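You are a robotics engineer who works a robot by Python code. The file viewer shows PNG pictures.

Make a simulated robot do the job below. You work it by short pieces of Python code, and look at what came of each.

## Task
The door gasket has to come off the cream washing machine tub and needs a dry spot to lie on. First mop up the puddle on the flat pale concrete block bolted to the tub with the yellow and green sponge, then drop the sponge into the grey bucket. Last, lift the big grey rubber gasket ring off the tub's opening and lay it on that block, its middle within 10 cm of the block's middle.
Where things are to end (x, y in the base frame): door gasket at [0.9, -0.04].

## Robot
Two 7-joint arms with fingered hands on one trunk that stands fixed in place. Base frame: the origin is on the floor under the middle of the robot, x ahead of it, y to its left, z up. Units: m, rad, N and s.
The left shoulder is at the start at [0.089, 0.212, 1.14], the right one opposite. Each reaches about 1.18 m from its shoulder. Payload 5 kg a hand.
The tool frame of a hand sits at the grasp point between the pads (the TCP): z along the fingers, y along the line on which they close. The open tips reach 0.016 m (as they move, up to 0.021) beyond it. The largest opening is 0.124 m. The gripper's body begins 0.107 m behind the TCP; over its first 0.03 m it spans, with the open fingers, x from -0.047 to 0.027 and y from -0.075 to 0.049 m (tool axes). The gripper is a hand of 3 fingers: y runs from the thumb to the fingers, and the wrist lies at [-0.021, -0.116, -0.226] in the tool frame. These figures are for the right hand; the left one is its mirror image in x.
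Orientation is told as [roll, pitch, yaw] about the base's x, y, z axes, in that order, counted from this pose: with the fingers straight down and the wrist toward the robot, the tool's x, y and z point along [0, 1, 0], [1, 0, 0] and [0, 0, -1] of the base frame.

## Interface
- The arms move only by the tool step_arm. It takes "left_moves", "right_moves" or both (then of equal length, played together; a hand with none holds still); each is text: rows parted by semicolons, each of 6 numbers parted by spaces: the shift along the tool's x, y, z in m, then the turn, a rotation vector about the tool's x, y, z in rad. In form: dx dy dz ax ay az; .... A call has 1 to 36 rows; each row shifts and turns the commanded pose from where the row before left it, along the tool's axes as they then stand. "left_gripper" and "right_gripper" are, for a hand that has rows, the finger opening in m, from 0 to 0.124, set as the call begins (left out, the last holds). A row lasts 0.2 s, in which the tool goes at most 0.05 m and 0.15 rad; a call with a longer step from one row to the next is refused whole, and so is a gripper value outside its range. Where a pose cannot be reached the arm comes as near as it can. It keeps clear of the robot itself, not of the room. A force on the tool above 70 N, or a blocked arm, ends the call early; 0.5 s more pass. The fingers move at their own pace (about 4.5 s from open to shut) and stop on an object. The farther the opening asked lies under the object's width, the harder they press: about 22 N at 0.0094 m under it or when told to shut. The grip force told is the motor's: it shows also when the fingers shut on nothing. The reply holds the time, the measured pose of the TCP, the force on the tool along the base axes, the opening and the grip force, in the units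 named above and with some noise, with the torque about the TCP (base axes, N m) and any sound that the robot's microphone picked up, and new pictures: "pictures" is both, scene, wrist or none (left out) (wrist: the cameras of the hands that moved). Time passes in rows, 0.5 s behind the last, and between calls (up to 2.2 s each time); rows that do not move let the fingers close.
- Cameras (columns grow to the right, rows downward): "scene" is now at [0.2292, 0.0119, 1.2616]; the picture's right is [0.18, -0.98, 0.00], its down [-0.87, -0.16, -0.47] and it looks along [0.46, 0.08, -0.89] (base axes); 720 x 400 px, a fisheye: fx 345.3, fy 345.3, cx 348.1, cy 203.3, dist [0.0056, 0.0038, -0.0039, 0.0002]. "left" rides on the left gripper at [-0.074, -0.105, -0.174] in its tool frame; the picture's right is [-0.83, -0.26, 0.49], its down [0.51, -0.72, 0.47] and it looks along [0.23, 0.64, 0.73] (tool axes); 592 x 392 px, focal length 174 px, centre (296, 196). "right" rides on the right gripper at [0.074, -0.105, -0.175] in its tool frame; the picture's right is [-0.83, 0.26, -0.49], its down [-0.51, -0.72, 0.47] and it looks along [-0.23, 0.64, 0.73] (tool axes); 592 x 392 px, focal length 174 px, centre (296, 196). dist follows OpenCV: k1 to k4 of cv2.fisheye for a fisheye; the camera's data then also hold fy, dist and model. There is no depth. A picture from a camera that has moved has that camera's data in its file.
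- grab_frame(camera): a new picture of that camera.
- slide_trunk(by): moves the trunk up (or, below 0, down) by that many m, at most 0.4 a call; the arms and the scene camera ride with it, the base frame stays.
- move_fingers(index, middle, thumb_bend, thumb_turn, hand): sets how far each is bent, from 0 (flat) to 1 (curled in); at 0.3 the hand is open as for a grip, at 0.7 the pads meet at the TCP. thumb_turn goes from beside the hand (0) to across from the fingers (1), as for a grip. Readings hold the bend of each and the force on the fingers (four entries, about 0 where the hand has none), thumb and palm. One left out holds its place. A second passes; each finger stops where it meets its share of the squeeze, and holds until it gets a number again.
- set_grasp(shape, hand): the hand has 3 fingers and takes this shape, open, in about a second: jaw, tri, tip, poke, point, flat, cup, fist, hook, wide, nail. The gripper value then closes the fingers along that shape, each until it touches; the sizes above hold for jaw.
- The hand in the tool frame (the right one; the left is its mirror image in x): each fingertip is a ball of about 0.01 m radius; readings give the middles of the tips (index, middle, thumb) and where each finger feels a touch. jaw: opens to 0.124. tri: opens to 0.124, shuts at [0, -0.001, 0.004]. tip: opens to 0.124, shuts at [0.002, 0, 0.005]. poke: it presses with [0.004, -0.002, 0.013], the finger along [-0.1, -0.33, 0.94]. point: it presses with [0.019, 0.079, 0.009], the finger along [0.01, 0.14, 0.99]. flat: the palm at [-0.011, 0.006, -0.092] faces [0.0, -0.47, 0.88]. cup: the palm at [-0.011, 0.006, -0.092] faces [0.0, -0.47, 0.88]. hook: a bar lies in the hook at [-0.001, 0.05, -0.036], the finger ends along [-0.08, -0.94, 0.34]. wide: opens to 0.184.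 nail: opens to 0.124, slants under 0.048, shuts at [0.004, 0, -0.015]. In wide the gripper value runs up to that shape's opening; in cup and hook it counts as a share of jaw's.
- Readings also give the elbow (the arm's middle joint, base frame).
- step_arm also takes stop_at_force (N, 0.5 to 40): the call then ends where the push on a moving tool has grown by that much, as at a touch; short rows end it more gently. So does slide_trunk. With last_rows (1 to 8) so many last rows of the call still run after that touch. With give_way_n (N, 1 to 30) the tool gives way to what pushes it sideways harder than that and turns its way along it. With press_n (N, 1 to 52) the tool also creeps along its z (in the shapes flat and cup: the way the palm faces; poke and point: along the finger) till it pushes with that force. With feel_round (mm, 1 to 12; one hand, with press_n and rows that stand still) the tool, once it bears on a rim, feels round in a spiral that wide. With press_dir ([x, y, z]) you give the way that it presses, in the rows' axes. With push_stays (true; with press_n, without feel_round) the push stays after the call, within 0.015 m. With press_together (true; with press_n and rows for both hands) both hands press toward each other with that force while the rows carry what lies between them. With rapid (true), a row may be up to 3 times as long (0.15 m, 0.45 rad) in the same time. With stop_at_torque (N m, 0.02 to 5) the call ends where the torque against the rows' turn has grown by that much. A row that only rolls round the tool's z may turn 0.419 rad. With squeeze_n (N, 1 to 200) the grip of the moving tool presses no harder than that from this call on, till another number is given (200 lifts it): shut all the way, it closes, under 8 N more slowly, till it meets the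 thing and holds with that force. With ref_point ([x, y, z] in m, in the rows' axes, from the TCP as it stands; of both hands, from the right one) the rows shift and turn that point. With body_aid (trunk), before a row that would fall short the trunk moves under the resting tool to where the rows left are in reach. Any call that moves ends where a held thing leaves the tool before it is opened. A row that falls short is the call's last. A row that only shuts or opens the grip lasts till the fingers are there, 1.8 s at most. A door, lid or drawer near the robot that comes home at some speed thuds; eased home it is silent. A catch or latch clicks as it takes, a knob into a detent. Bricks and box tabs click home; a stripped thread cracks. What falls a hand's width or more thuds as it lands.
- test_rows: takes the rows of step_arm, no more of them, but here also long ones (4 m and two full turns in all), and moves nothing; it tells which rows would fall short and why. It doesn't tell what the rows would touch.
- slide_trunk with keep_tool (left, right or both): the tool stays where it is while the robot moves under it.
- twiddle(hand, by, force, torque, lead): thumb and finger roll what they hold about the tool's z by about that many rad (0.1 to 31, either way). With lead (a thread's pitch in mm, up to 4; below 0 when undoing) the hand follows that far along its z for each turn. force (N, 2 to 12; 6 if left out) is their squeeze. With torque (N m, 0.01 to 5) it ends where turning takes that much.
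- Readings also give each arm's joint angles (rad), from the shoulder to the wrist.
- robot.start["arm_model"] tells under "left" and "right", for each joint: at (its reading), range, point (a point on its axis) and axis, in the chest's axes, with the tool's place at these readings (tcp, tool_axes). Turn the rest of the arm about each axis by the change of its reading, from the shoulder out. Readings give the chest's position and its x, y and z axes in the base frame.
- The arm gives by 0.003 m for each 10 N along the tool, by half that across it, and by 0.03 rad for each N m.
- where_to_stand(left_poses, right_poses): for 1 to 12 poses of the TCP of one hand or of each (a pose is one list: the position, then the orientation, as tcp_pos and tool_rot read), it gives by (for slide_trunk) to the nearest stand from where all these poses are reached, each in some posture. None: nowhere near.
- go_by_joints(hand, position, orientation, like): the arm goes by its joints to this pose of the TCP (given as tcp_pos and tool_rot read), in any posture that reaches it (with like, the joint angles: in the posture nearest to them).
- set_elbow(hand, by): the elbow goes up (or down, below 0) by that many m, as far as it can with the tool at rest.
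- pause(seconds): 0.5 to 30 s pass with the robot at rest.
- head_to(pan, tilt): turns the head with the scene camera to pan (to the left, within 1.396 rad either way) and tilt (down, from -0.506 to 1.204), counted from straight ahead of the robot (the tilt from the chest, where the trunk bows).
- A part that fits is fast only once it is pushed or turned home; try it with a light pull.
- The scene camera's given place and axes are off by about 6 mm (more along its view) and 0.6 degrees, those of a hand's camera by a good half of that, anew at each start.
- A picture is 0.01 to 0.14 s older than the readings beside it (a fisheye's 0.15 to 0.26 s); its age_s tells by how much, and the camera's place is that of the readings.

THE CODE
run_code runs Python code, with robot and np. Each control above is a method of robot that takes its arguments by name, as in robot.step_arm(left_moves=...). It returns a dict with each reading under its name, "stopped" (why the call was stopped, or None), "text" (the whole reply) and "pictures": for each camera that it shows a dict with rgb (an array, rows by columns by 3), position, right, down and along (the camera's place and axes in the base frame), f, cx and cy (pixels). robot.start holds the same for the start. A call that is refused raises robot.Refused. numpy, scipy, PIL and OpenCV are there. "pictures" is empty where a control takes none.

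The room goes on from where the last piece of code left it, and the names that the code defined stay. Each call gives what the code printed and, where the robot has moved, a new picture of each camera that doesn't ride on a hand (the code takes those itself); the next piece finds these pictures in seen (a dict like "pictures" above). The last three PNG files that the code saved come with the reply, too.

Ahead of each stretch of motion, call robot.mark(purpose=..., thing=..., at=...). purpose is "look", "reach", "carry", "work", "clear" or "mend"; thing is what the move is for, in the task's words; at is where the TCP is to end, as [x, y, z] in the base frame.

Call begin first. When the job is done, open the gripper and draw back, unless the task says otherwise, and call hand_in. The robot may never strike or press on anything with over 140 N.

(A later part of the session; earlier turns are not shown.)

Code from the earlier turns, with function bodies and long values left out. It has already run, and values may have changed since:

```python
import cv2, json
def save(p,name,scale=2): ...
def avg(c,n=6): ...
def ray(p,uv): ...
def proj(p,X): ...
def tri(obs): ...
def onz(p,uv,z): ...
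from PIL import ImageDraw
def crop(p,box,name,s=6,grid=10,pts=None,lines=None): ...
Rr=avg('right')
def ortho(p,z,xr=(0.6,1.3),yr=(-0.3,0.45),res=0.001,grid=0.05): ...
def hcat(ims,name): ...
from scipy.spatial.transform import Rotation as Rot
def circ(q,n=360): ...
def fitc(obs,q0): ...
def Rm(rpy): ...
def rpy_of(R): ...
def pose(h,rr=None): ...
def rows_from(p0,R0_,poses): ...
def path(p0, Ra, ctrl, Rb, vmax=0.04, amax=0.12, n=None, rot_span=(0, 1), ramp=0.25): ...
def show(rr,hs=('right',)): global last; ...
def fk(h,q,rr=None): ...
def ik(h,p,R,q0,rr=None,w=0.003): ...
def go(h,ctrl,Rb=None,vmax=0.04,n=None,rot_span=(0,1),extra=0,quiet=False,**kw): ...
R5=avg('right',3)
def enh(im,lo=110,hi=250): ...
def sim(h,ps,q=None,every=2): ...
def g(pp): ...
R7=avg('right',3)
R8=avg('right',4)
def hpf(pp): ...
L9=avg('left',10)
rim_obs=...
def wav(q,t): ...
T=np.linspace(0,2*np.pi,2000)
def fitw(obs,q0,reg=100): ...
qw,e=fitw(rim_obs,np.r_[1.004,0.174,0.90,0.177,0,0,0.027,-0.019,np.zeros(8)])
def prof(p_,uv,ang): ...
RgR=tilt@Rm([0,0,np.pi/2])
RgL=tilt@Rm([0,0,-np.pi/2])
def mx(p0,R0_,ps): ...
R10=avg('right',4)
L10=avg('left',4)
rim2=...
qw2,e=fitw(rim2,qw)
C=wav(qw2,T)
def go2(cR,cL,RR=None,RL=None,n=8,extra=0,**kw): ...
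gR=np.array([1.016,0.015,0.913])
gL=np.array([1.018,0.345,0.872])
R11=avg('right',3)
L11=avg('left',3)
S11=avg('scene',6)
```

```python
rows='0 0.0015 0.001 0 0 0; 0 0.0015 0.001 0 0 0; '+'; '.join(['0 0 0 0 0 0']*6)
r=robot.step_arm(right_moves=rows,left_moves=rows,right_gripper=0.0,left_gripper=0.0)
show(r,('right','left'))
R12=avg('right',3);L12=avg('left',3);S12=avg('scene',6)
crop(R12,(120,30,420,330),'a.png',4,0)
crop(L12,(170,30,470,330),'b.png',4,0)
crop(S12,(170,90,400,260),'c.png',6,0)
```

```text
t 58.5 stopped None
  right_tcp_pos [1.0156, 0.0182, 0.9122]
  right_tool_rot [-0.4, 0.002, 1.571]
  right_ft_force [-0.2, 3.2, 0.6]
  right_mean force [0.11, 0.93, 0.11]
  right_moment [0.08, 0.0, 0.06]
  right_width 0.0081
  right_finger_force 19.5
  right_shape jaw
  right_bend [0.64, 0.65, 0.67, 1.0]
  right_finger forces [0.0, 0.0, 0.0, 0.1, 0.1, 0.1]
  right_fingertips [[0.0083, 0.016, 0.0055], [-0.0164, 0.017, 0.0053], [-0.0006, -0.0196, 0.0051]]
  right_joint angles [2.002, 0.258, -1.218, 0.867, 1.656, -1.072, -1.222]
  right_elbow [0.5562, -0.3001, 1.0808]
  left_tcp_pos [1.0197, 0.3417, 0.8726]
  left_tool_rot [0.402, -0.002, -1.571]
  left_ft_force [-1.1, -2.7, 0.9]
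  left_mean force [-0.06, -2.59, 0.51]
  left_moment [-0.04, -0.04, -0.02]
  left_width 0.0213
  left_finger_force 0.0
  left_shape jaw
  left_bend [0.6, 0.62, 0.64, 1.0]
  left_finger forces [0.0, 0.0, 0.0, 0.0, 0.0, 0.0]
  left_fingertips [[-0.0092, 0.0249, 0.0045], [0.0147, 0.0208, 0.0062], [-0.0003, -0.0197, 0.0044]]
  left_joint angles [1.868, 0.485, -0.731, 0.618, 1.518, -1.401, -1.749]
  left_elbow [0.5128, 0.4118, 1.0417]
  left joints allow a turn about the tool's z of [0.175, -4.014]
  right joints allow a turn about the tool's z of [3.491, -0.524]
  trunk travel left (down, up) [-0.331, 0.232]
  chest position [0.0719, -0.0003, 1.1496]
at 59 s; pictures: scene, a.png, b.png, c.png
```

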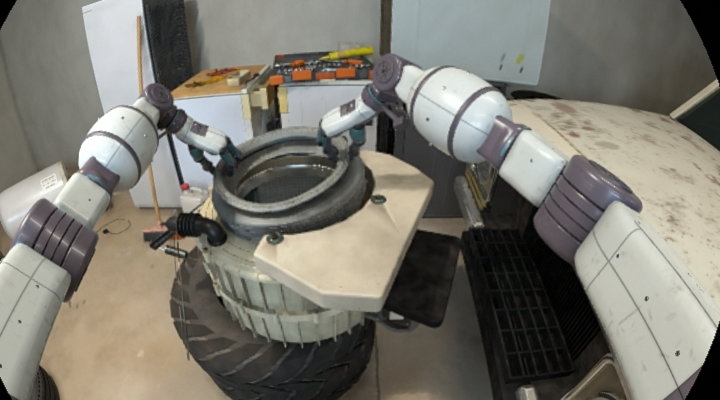

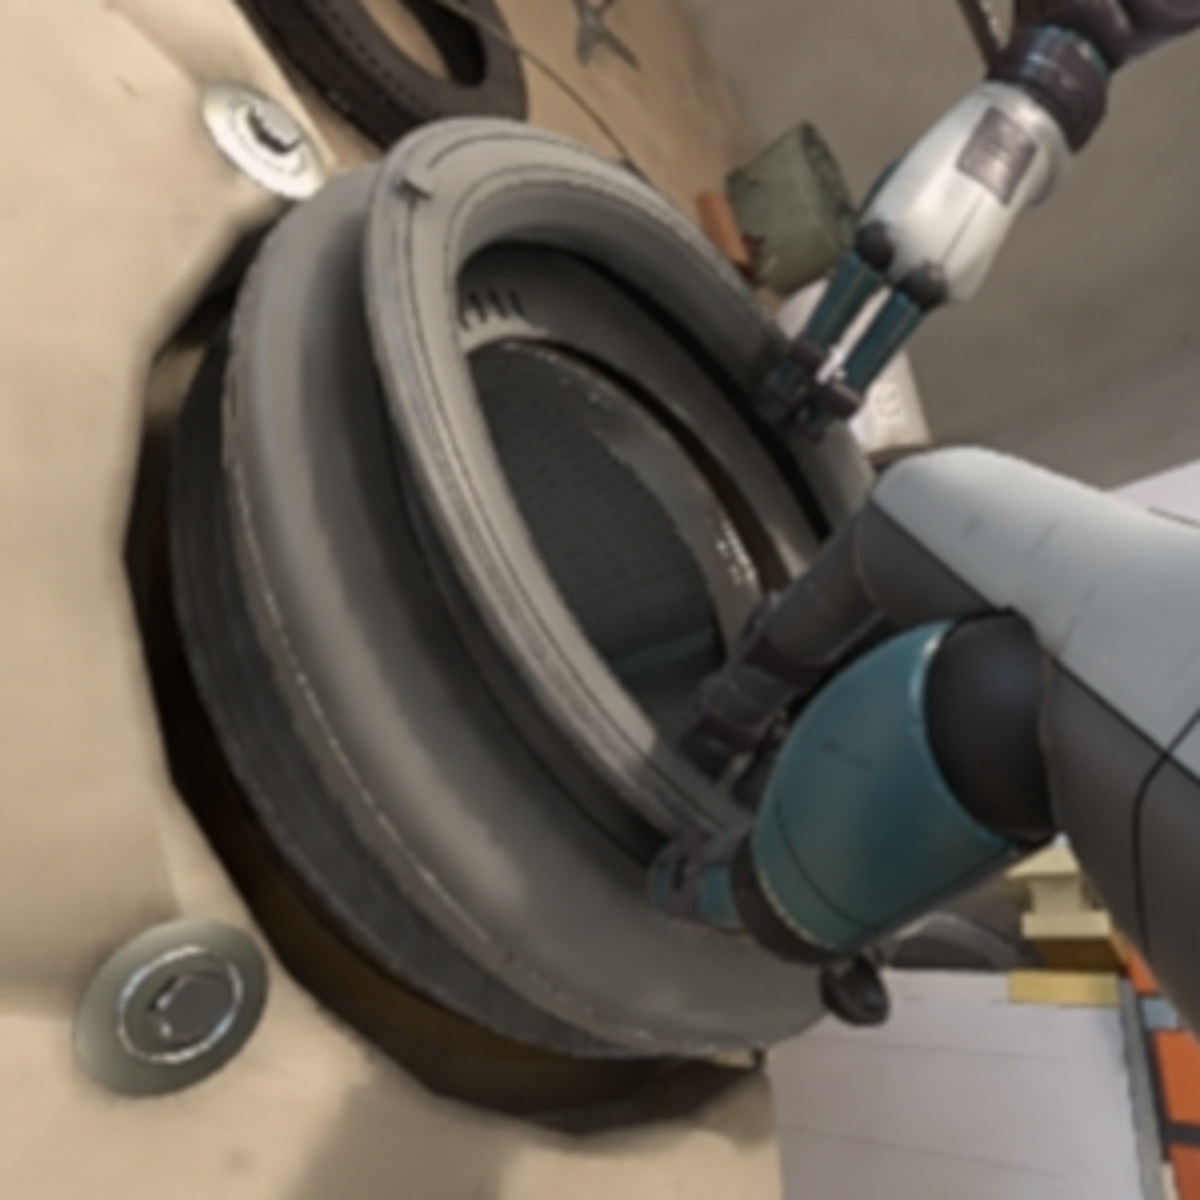

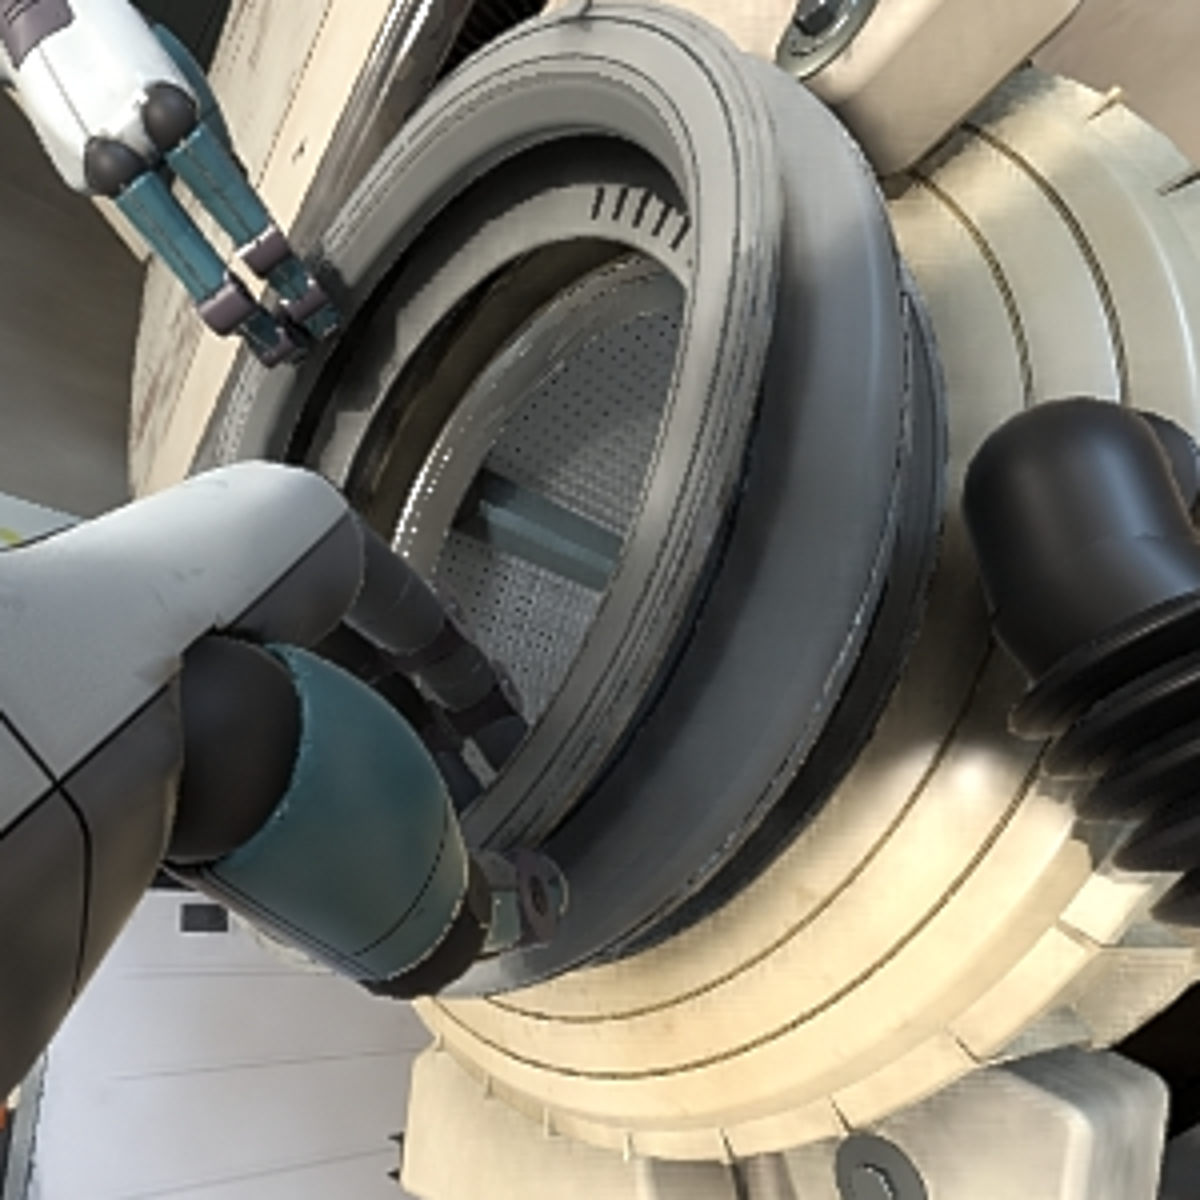

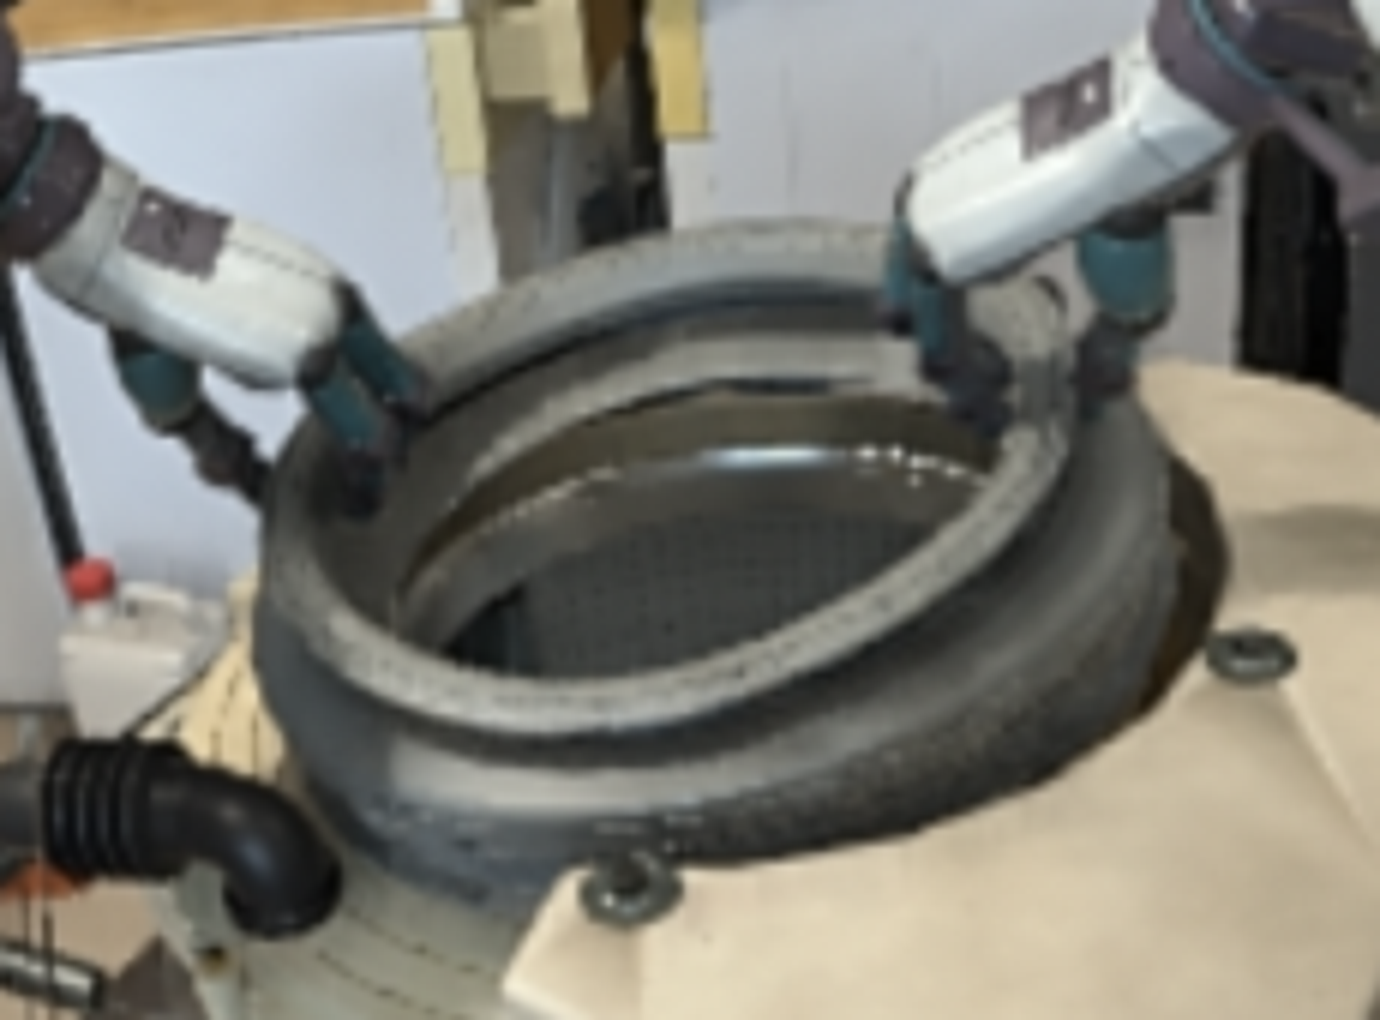

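```python
r=robot.pause(seconds=0.5);show(r,('right','left'))
```

```text
t 59.0 stopped None
  right_tcp_pos [1.0149, 0.0209, 0.9144]
  right_tool_rot [-0.405, -0.005, 1.575]
  right_ft_force [0.5, 2.2, 0.0]
  right_mean force [0.76, 3.07, 0.71]
  right_moment [0.3, -0.05, 0.15]
  right_width 0.0098
  right_finger_force 22.2
  right_shape jaw
  right_bend [0.65, 0.66, 0.66, 1.0]
  right_finger forces [0.0, 0.0, 0.1, 0.0, 0.0, 0.0]
  right_fingertips [[0.0083, 0.016, 0.0055], [-0.0158, 0.016, 0.0054], [0.0002, -0.014, 0.003]]
  right_joint angles [2.0, 0.26, -1.215, 0.869, 1.658, -1.07, -1.229]
  right_elbow [0.556, -0.2988, 1.078]
  left_tcp_pos [1.0188, 0.3418, 0.8735]
  left_tool_rot [0.402, -0.002, -1.571]
  left_ft_force [-0.3, -2.0, 2.6]
  left_mean force [-0.3, -2.67, 1.8]
  left_moment [-0.09, -0.04, -0.06]
  left_width 0.0167
  left_finger_force 19.5
  left_shape jaw
  left_bend [0.59, 0.61, 0.67, 1.0]
  left_finger forces [0.0, 0.0, 0.0, 0.0, 0.0, 0.0]
  left_fingertips [[-0.0087, 0.0268, 0.0046], [0.0162, 0.0223, 0.0063], [0.0005, -0.0165, 0.0034]]
  left_joint angles [1.868, 0.487, -0.73, 0.62, 1.518, -1.403, -1.747]
  left_elbow [0.5128, 0.4118, 1.0417]
  trunk travel left (down, up) [-0.331, 0.232]
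  chest position [0.072, -0.0001, 1.1496]
at 59 s; pictures: scene
```

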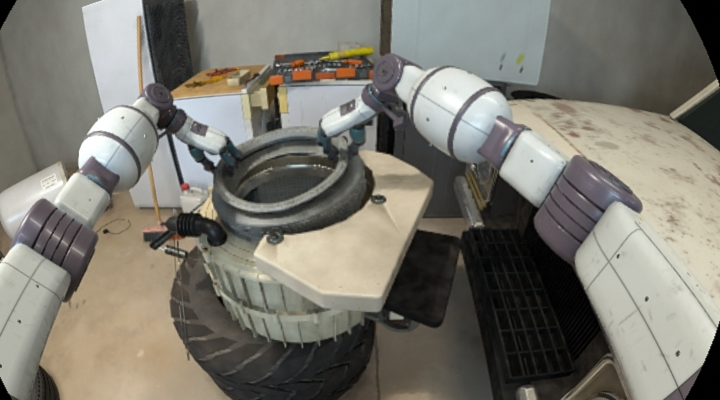

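```python
robot.mark(purpose="carry",thing="door gasket",at=[0.895,-0.195,0.96])
pr,_=pose('right');pl,_=pose('left');pr0,pl0=pr.copy(),pl.copy()
r=go2([pr+[0,0,0.11]],[pl+[0,0,0.125]],n=12,extra=2)
R13=avg('right',3);L13=avg('left',3);S13=avg('scene',6)
save(R13,'a.png');save(L13,'b.png')
crop(S13,(170,40,450,320),'c.png',5,10)
```

```text
t 62.1 stopped None
  right_tcp_pos [1.0172, 0.0187, 1.0202]
  right_tool_rot [-0.401, -0.007, 1.574]
  right_ft_force [0.2, 2.2, -2.4]
  right_mean force [0.03, 2.64, -3.27]
  right_moment [0.32, -0.01, 0.15]
  right_width 0.0086
  right_finger_force 21.7
  right_shape jaw
  right_bend [0.66, 0.65, 0.67, 1.0]
  right_finger forces [0.0, 0.0, 0.0, 0.0, 0.0, 0.0]
  right_fingertips [[0.0078, 0.0153, 0.0058], [-0.0157, 0.0155, 0.0062], [0.0002, -0.014, 0.003]]
  right_joint angles [2.126, 0.241, -1.206, 0.824, 1.702, -1.169, -1.197]
  right_elbow [0.562, -0.2899, 1.1393]
  left_tcp_pos [1.0196, 0.3426, 0.9954]
  left_tool_rot [0.396, -0.006, -1.573]
  left_ft_force [-0.2, -2.3, -2.3]
  left_mean force [0.11, -3.08, -2.58]
  left_moment [-0.26, 0.05, -0.12]
  left_width 0.0167
  left_finger_force 22.2
  left_shape jaw
  left_bend [0.61, 0.62, 0.65, 1.0]
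  left_finger forces [0.0, 0.1, 0.1, 0.0, 0.0, 0.1]
  left_fingertips [[-0.0083, 0.0243, 0.0047], [0.0159, 0.0205, 0.0056], [0.0006, -0.0095, 0.002]]
  left_joint angles [2.018, 0.483, -0.744, 0.599, 1.517, -1.515, -1.67]
  left_elbow [0.5244, 0.4137, 1.1085]
  left joints allow a turn about the tool's z of [0.175, -4.014]
  right joints allow a turn about the tool's z of [3.316, -0.349]
  trunk travel left (down, up) [-0.331, 0.232]
  chest position [0.073, -0.0001, 1.1525]
at 62 s; pictures: scene, a.png, b.png, c.png
```

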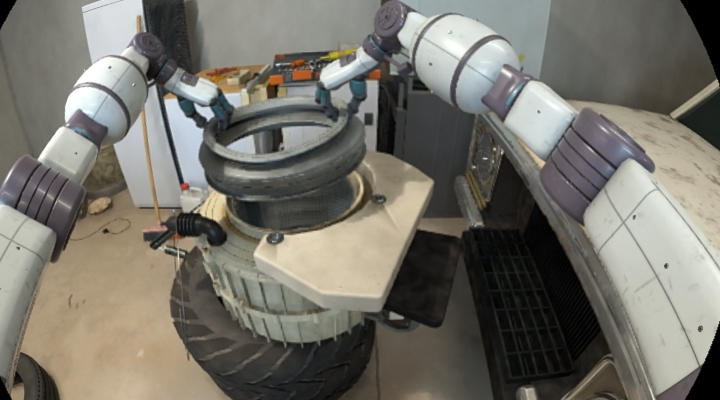

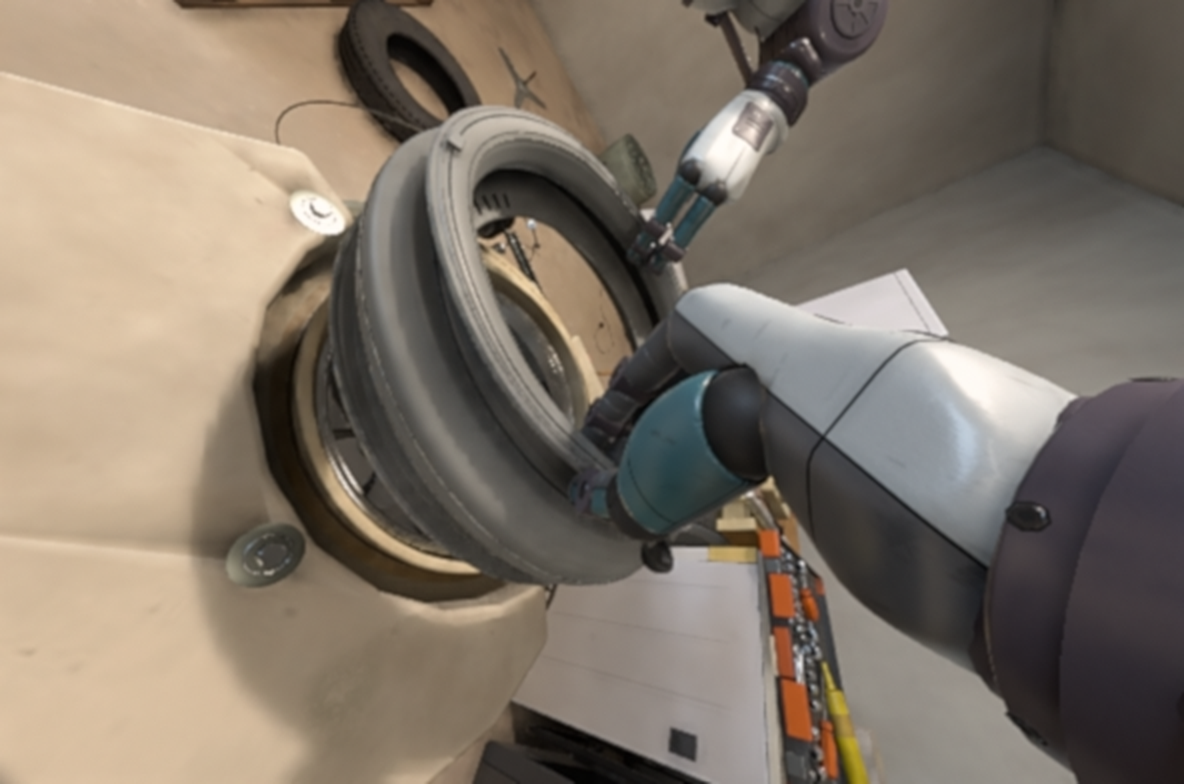

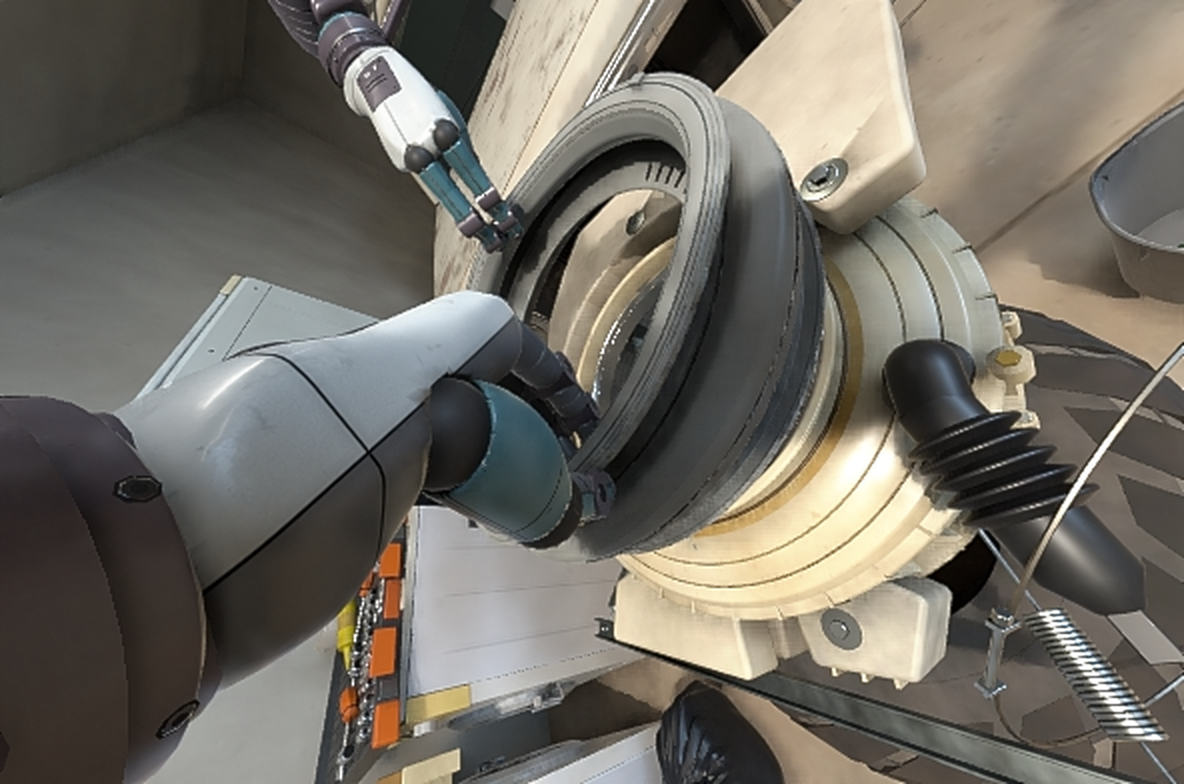

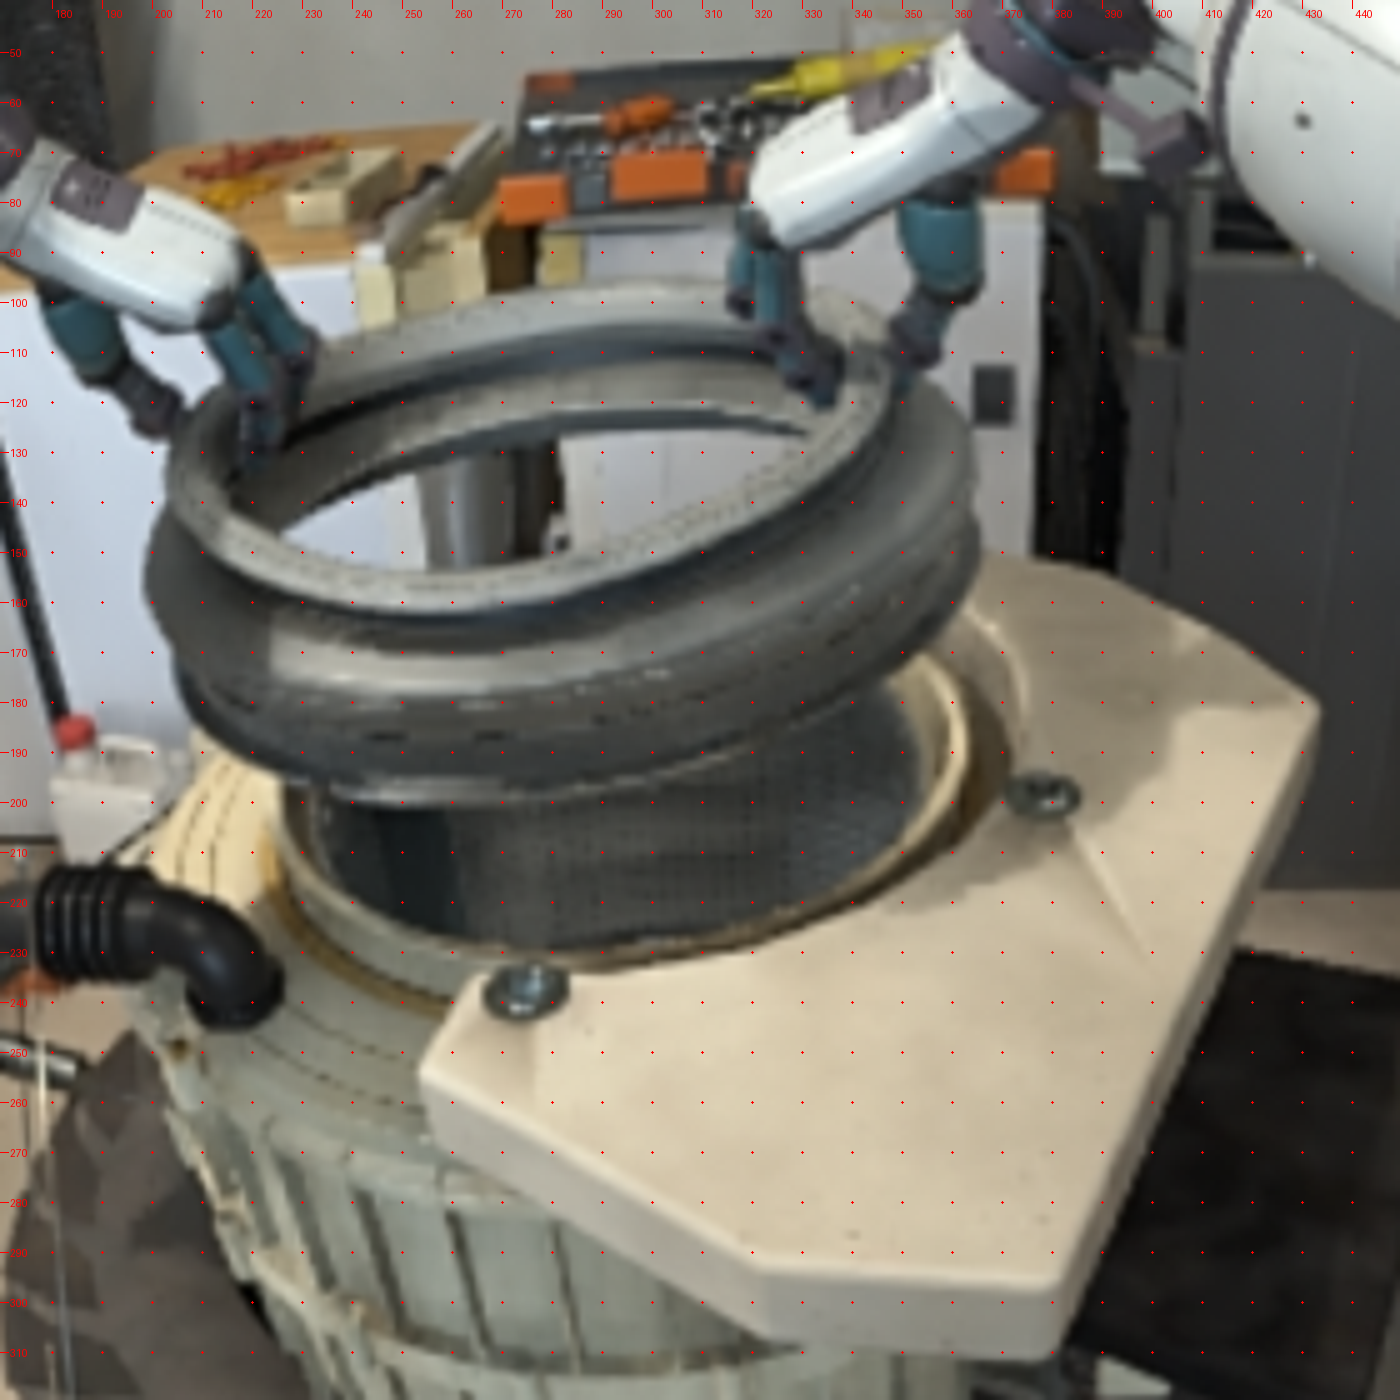

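```python
poly=np.array([(0.75,0.188),(0.656,0.05),(0.647,-0.052),(1.027,-0.219),(1.178,-0.113),(1.208,-0.05),(1.19,-0.02),(1.15,-0.028),(1.10,-0.054),(1.05,-0.067),(1.0,-0.067),(0.95,-0.054),(0.90,-0.028),(0.858,0.010),(0.828,0.07),(0.813,0.14),(0.808,0.178)])
from scipy.spatial import ConvexHull
pc32=(poly*1000).astype(np.float32)
def supp(c,rad):
    t=np.linspace(0,2*np.pi,360,endpoint=False);P=np.array(c)+rad*np.stack([np.cos(t),np.sin(t)],1)
    m=np.array([cv2.pointPolygonTest(pc32,(float(a*1000),float(b*1000)),False)>0 for a,b in P])
    if m.sum()<4: return -1,0
    h=ConvexHull(P[m]);return -(h.equations[:,:2]@np.array(c)+h.equations[:,2]).max(),m.sum()
for rad in (0.18,0.195):
    print(rad)
    for x in np.arange(0.96,0.835,-0.02):
        print('%.2f'%x,' '.join('%5.0f/%3d'%(supp((x,y),rad)[0]*1000,supp((x,y),rad)[1]) for y in (0.02,0,-0.02,-0.04,-0.06,-0.08)))
ims=[]
for pp in (R13,S13,L9):
    im=ortho(pp,0.832,(0.6,1.25),(-0.28,0.25));d_=ImageDraw.Draw(im);d_.line([((0.25-y)*1000,(1.25-x)*1000) for x,y in list(poly)+[poly[0]]],fill=(255,0,255));ims.append(im)
hcat(ims,'a.png')
bot=[(S13,[(206,178),(218,191),(235,198),(260,200),(290,196.5),(320,187),(345,173),(360,160)]),
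(R13,[(168,125),(164,160),(170,200),(188,240),(215,270),(250,288)]),
(L13,[(412,150),(408,185),(392,222),(370,247),(345,266)])]
qo,e=fitc(bot,[1.02,0.17,0.9,0.19,0.01,0.01]);print(qo,e)
crop(R13,(120,30,420,330),'b.png',4,10,lines=[circ(qo)])
crop(L13,(170,20,470,320),'c.png',4,10,lines=[circ(qo)])
```

```text
0.18
0.96    27/198    40/176    54/155    66/143    77/104    50/ 94
0.94    31/201    47/165    60/150    72/139    83/132    57/102
0.92    40/182    53/157    65/144    77/136    87/128    69/113
0.90    47/168    60/152    73/143    83/134    93/128    75/122
0.88    51/159    67/149    79/139    91/133    85/126    66/120
0.86    54/151    77/148    87/138    95/132    77/126    59/121
0.84    57/104    86/146    95/138    87/132    69/126    51/123
0.195
0.96    42/185    54/159    67/147    78/105    62/ 94    39/ 88
0.94    49/171    60/153    75/144    85/136    70/102    44/ 94
0.92    52/161    67/149    78/139    90/133    84/115    49/100
0.90    50/150    73/145    84/136    95/130    93/125    62/112
0.88    50/141    78/141    90/134   100/128    85/123    67/119
0.86    52/ 98    78/134    98/133    95/127    76/122    59/118
0.84   -67/ 56    81/ 63   105/ 84    55/108    50/111    50/118
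[ 1.0262  0.1643  0.8985  0.2055 -0.0913  0.0466] 0.9598970135025532
at 62 s; pictures: a.png, b.png, c.png
```

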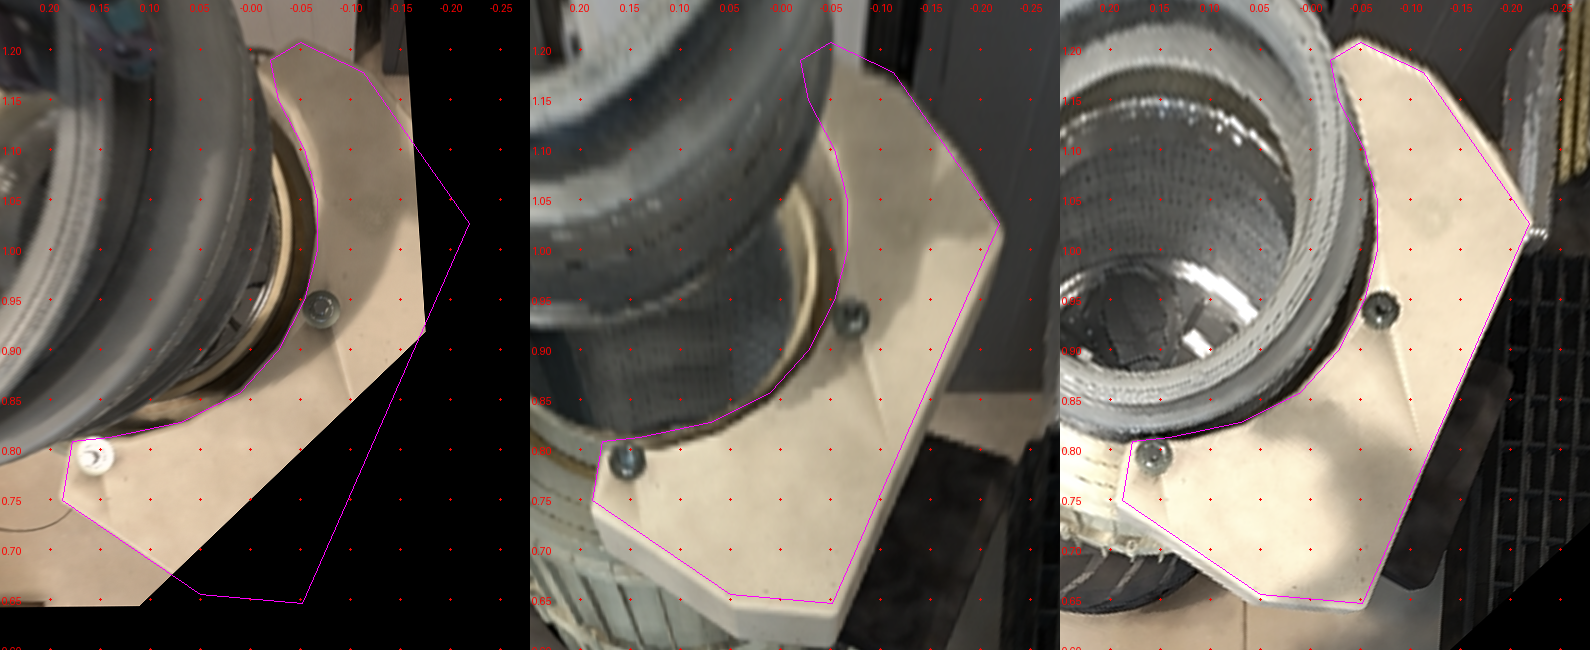

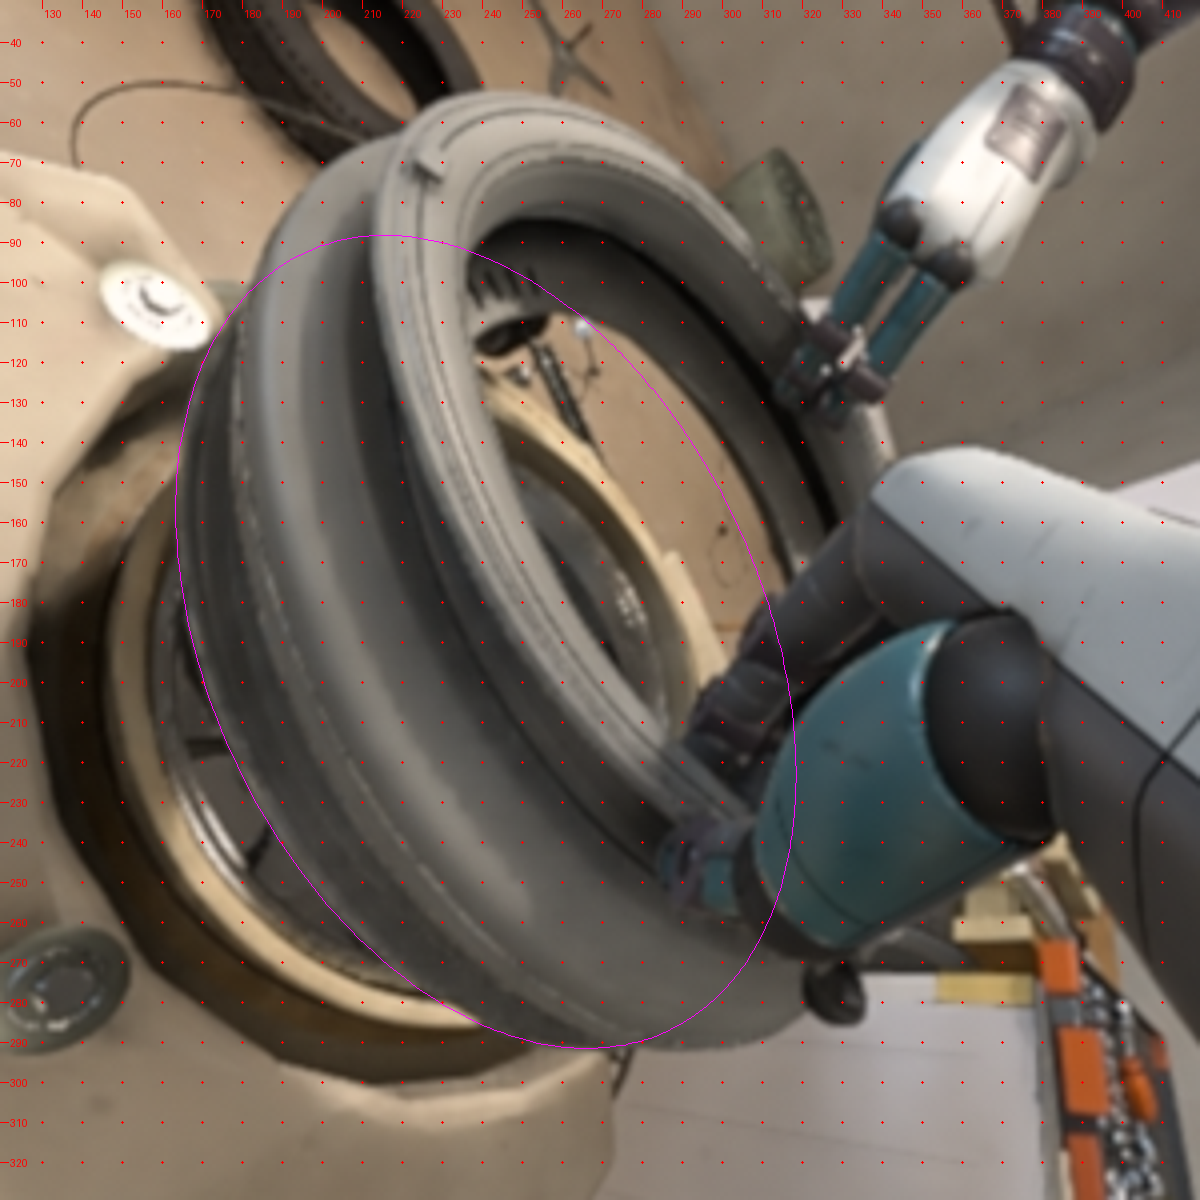

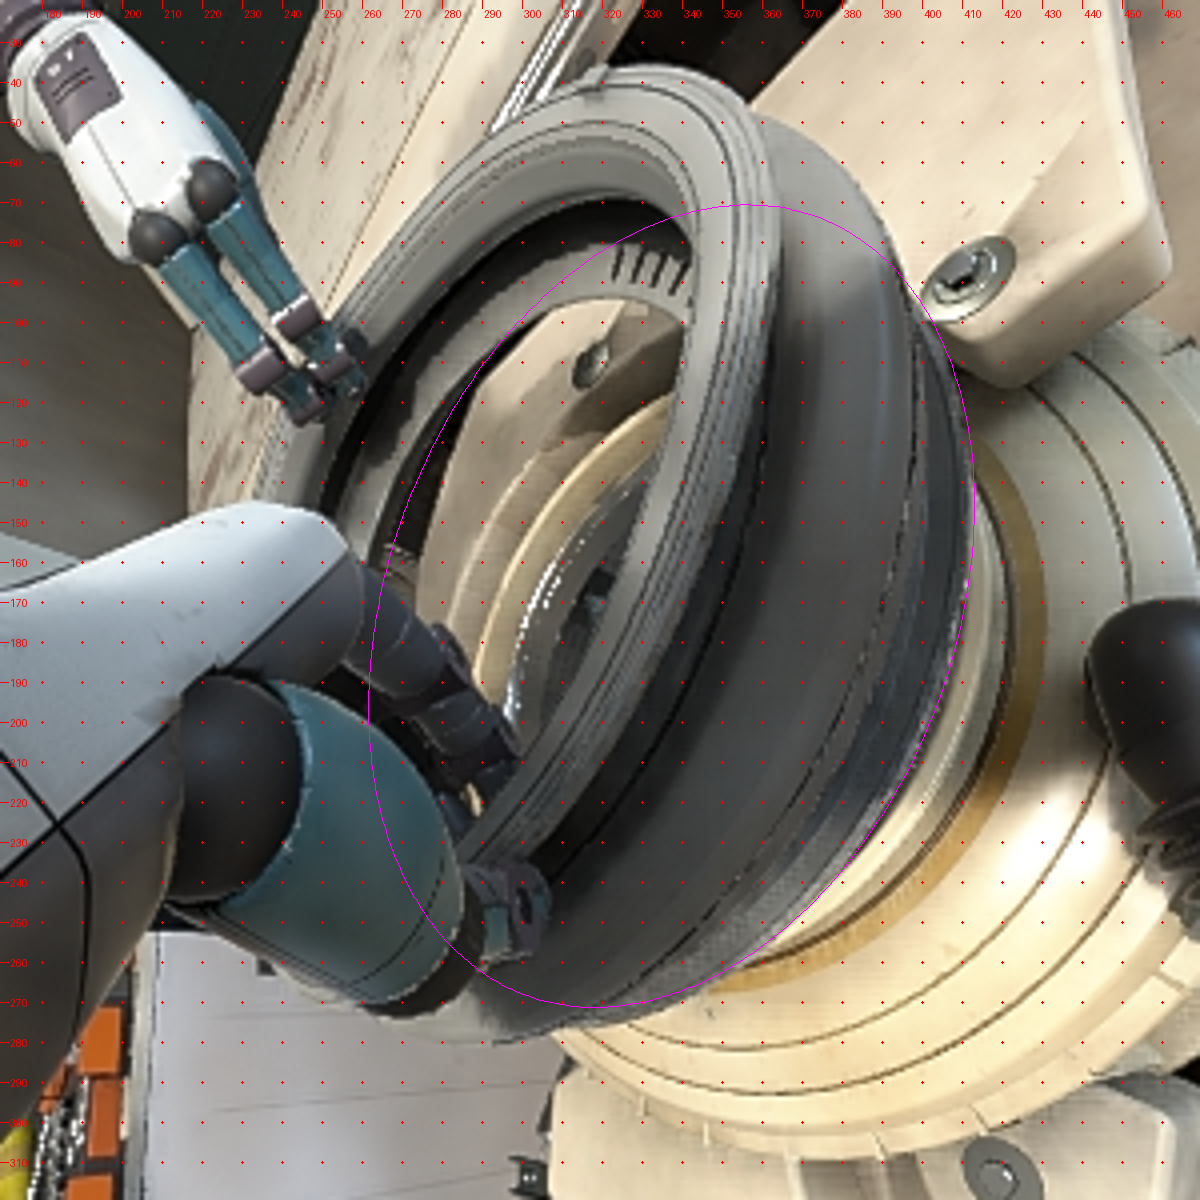

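```python
pr,Rr_=pose('right');pl,Rl_=pose('left');mid=(pr+pl)/2
Q=Rot.from_rotvec([0.06,0,0]).as_matrix()
end=np.array([0.890,-0.034,0.962])
pm=path(mid,np.eye(3),[(0.98,0.12,1.012),(0.895,-0.028,1.008),end],Q,vmax=0.024)
a=[(m+q_@(pr-mid),q_@Rr_) for m,q_ in pm];b=[(m+q_@(pl-mid),q_@Rl_) for m,q_ in pm]
a+=[a[-1]]*2;b+=[b[-1]]*2
tx=robot.test_rows(right_moves=rows_from(pr,Rr_,a),left_moves=rows_from(pl,Rl_,b))['text'];print(len(a),tx)
if tx.startswith('every'):
    r=robot.step_arm(right_moves=rows_from(pr,Rr_,a),left_moves=rows_from(pl,Rl_,b));show(r,('right','left'))
R14=avg('right',3);L14=avg('left',3);S14=avg('scene',6)
save(R14,'a.png');save(L14,'b.png')
crop(S14,(200,70,500,330),'c.png',5,10,lines=[circ([0.9,-0.04,0.832,0.2])])
```

```text
17 every row is in reach
left fingertips at the last pose, as now bent (base frame): [[0.887, 0.104, 0.949], [0.909, 0.107, 0.958], [0.894, 0.138, 0.958]]
right fingertips at the last pose, as now bent (base frame): [[0.883, -0.182, 0.959], [0.904, -0.182, 0.968], [0.889, -0.211, 0.963]]
t 65.9 stopped None
  right_tcp_pos [0.8874, -0.1965, 0.9672]
  right_tool_rot [-0.401, -0.068, 1.577]
  right_ft_force [0.4, 2.5, -2.6]
  right_mean force [0.21, 2.41, -3.23]
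  right_moment [0.31, -0.03, 0.12]
  right_width 0.0085
  right_finger_force 22.0
  right_shape jaw
  right_bend [0.66, 0.66, 0.67, 1.0]
  right_finger forces [0.0, 0.0, 0.1, 0.0, 0.1, 0.0]
  right_fingertips [[0.0078, 0.0153, 0.0058], [-0.0157, 0.0155, 0.0062], [0.0002, -0.014, 0.003]]
  right_joint angles [1.93, 0.801, -1.133, 1.438, 1.805, -1.131, -1.169]
  right_elbow [0.4417, -0.5332, 1.0713]
  left_tcp_pos [0.8948, 0.1261, 0.9558]
  left_tool_rot [0.394, 0.051, -1.575]
  left_ft_force [-0.4, -2.2, -3.5]
  left_mean force [0.17, -2.19, -2.69]
  left_moment [-0.31, 0.07, -0.12]
  left_width 0.0167
  left_finger_force 22.3
  left_shape jaw
  left_bend [0.61, 0.62, 0.65, 1.0]
  left_finger forces [0.0, 0.0, 0.0, 0.1, 0.1, 0.1]
  left_fingertips [[-0.0083, 0.0243, 0.0047], [0.0159, 0.0205, 0.0056], [0.0006, -0.0095, 0.002]]
  left_joint angles [1.751, 0.564, -0.801, 1.445, 1.398, -1.388, -1.037]
  left_elbow [0.4832, 0.4469, 0.9973]
  left joints allow a turn about the tool's z of [2.269, -3.491]
  right joints allow a turn about the tool's z of [3.665, -2.094]
  trunk travel left (down, up) [-0.331, 0.232]
  chest position [0.0739, -0.0003, 1.1504]
at 66 s; pictures: scene, a.png, b.png, c.png
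```

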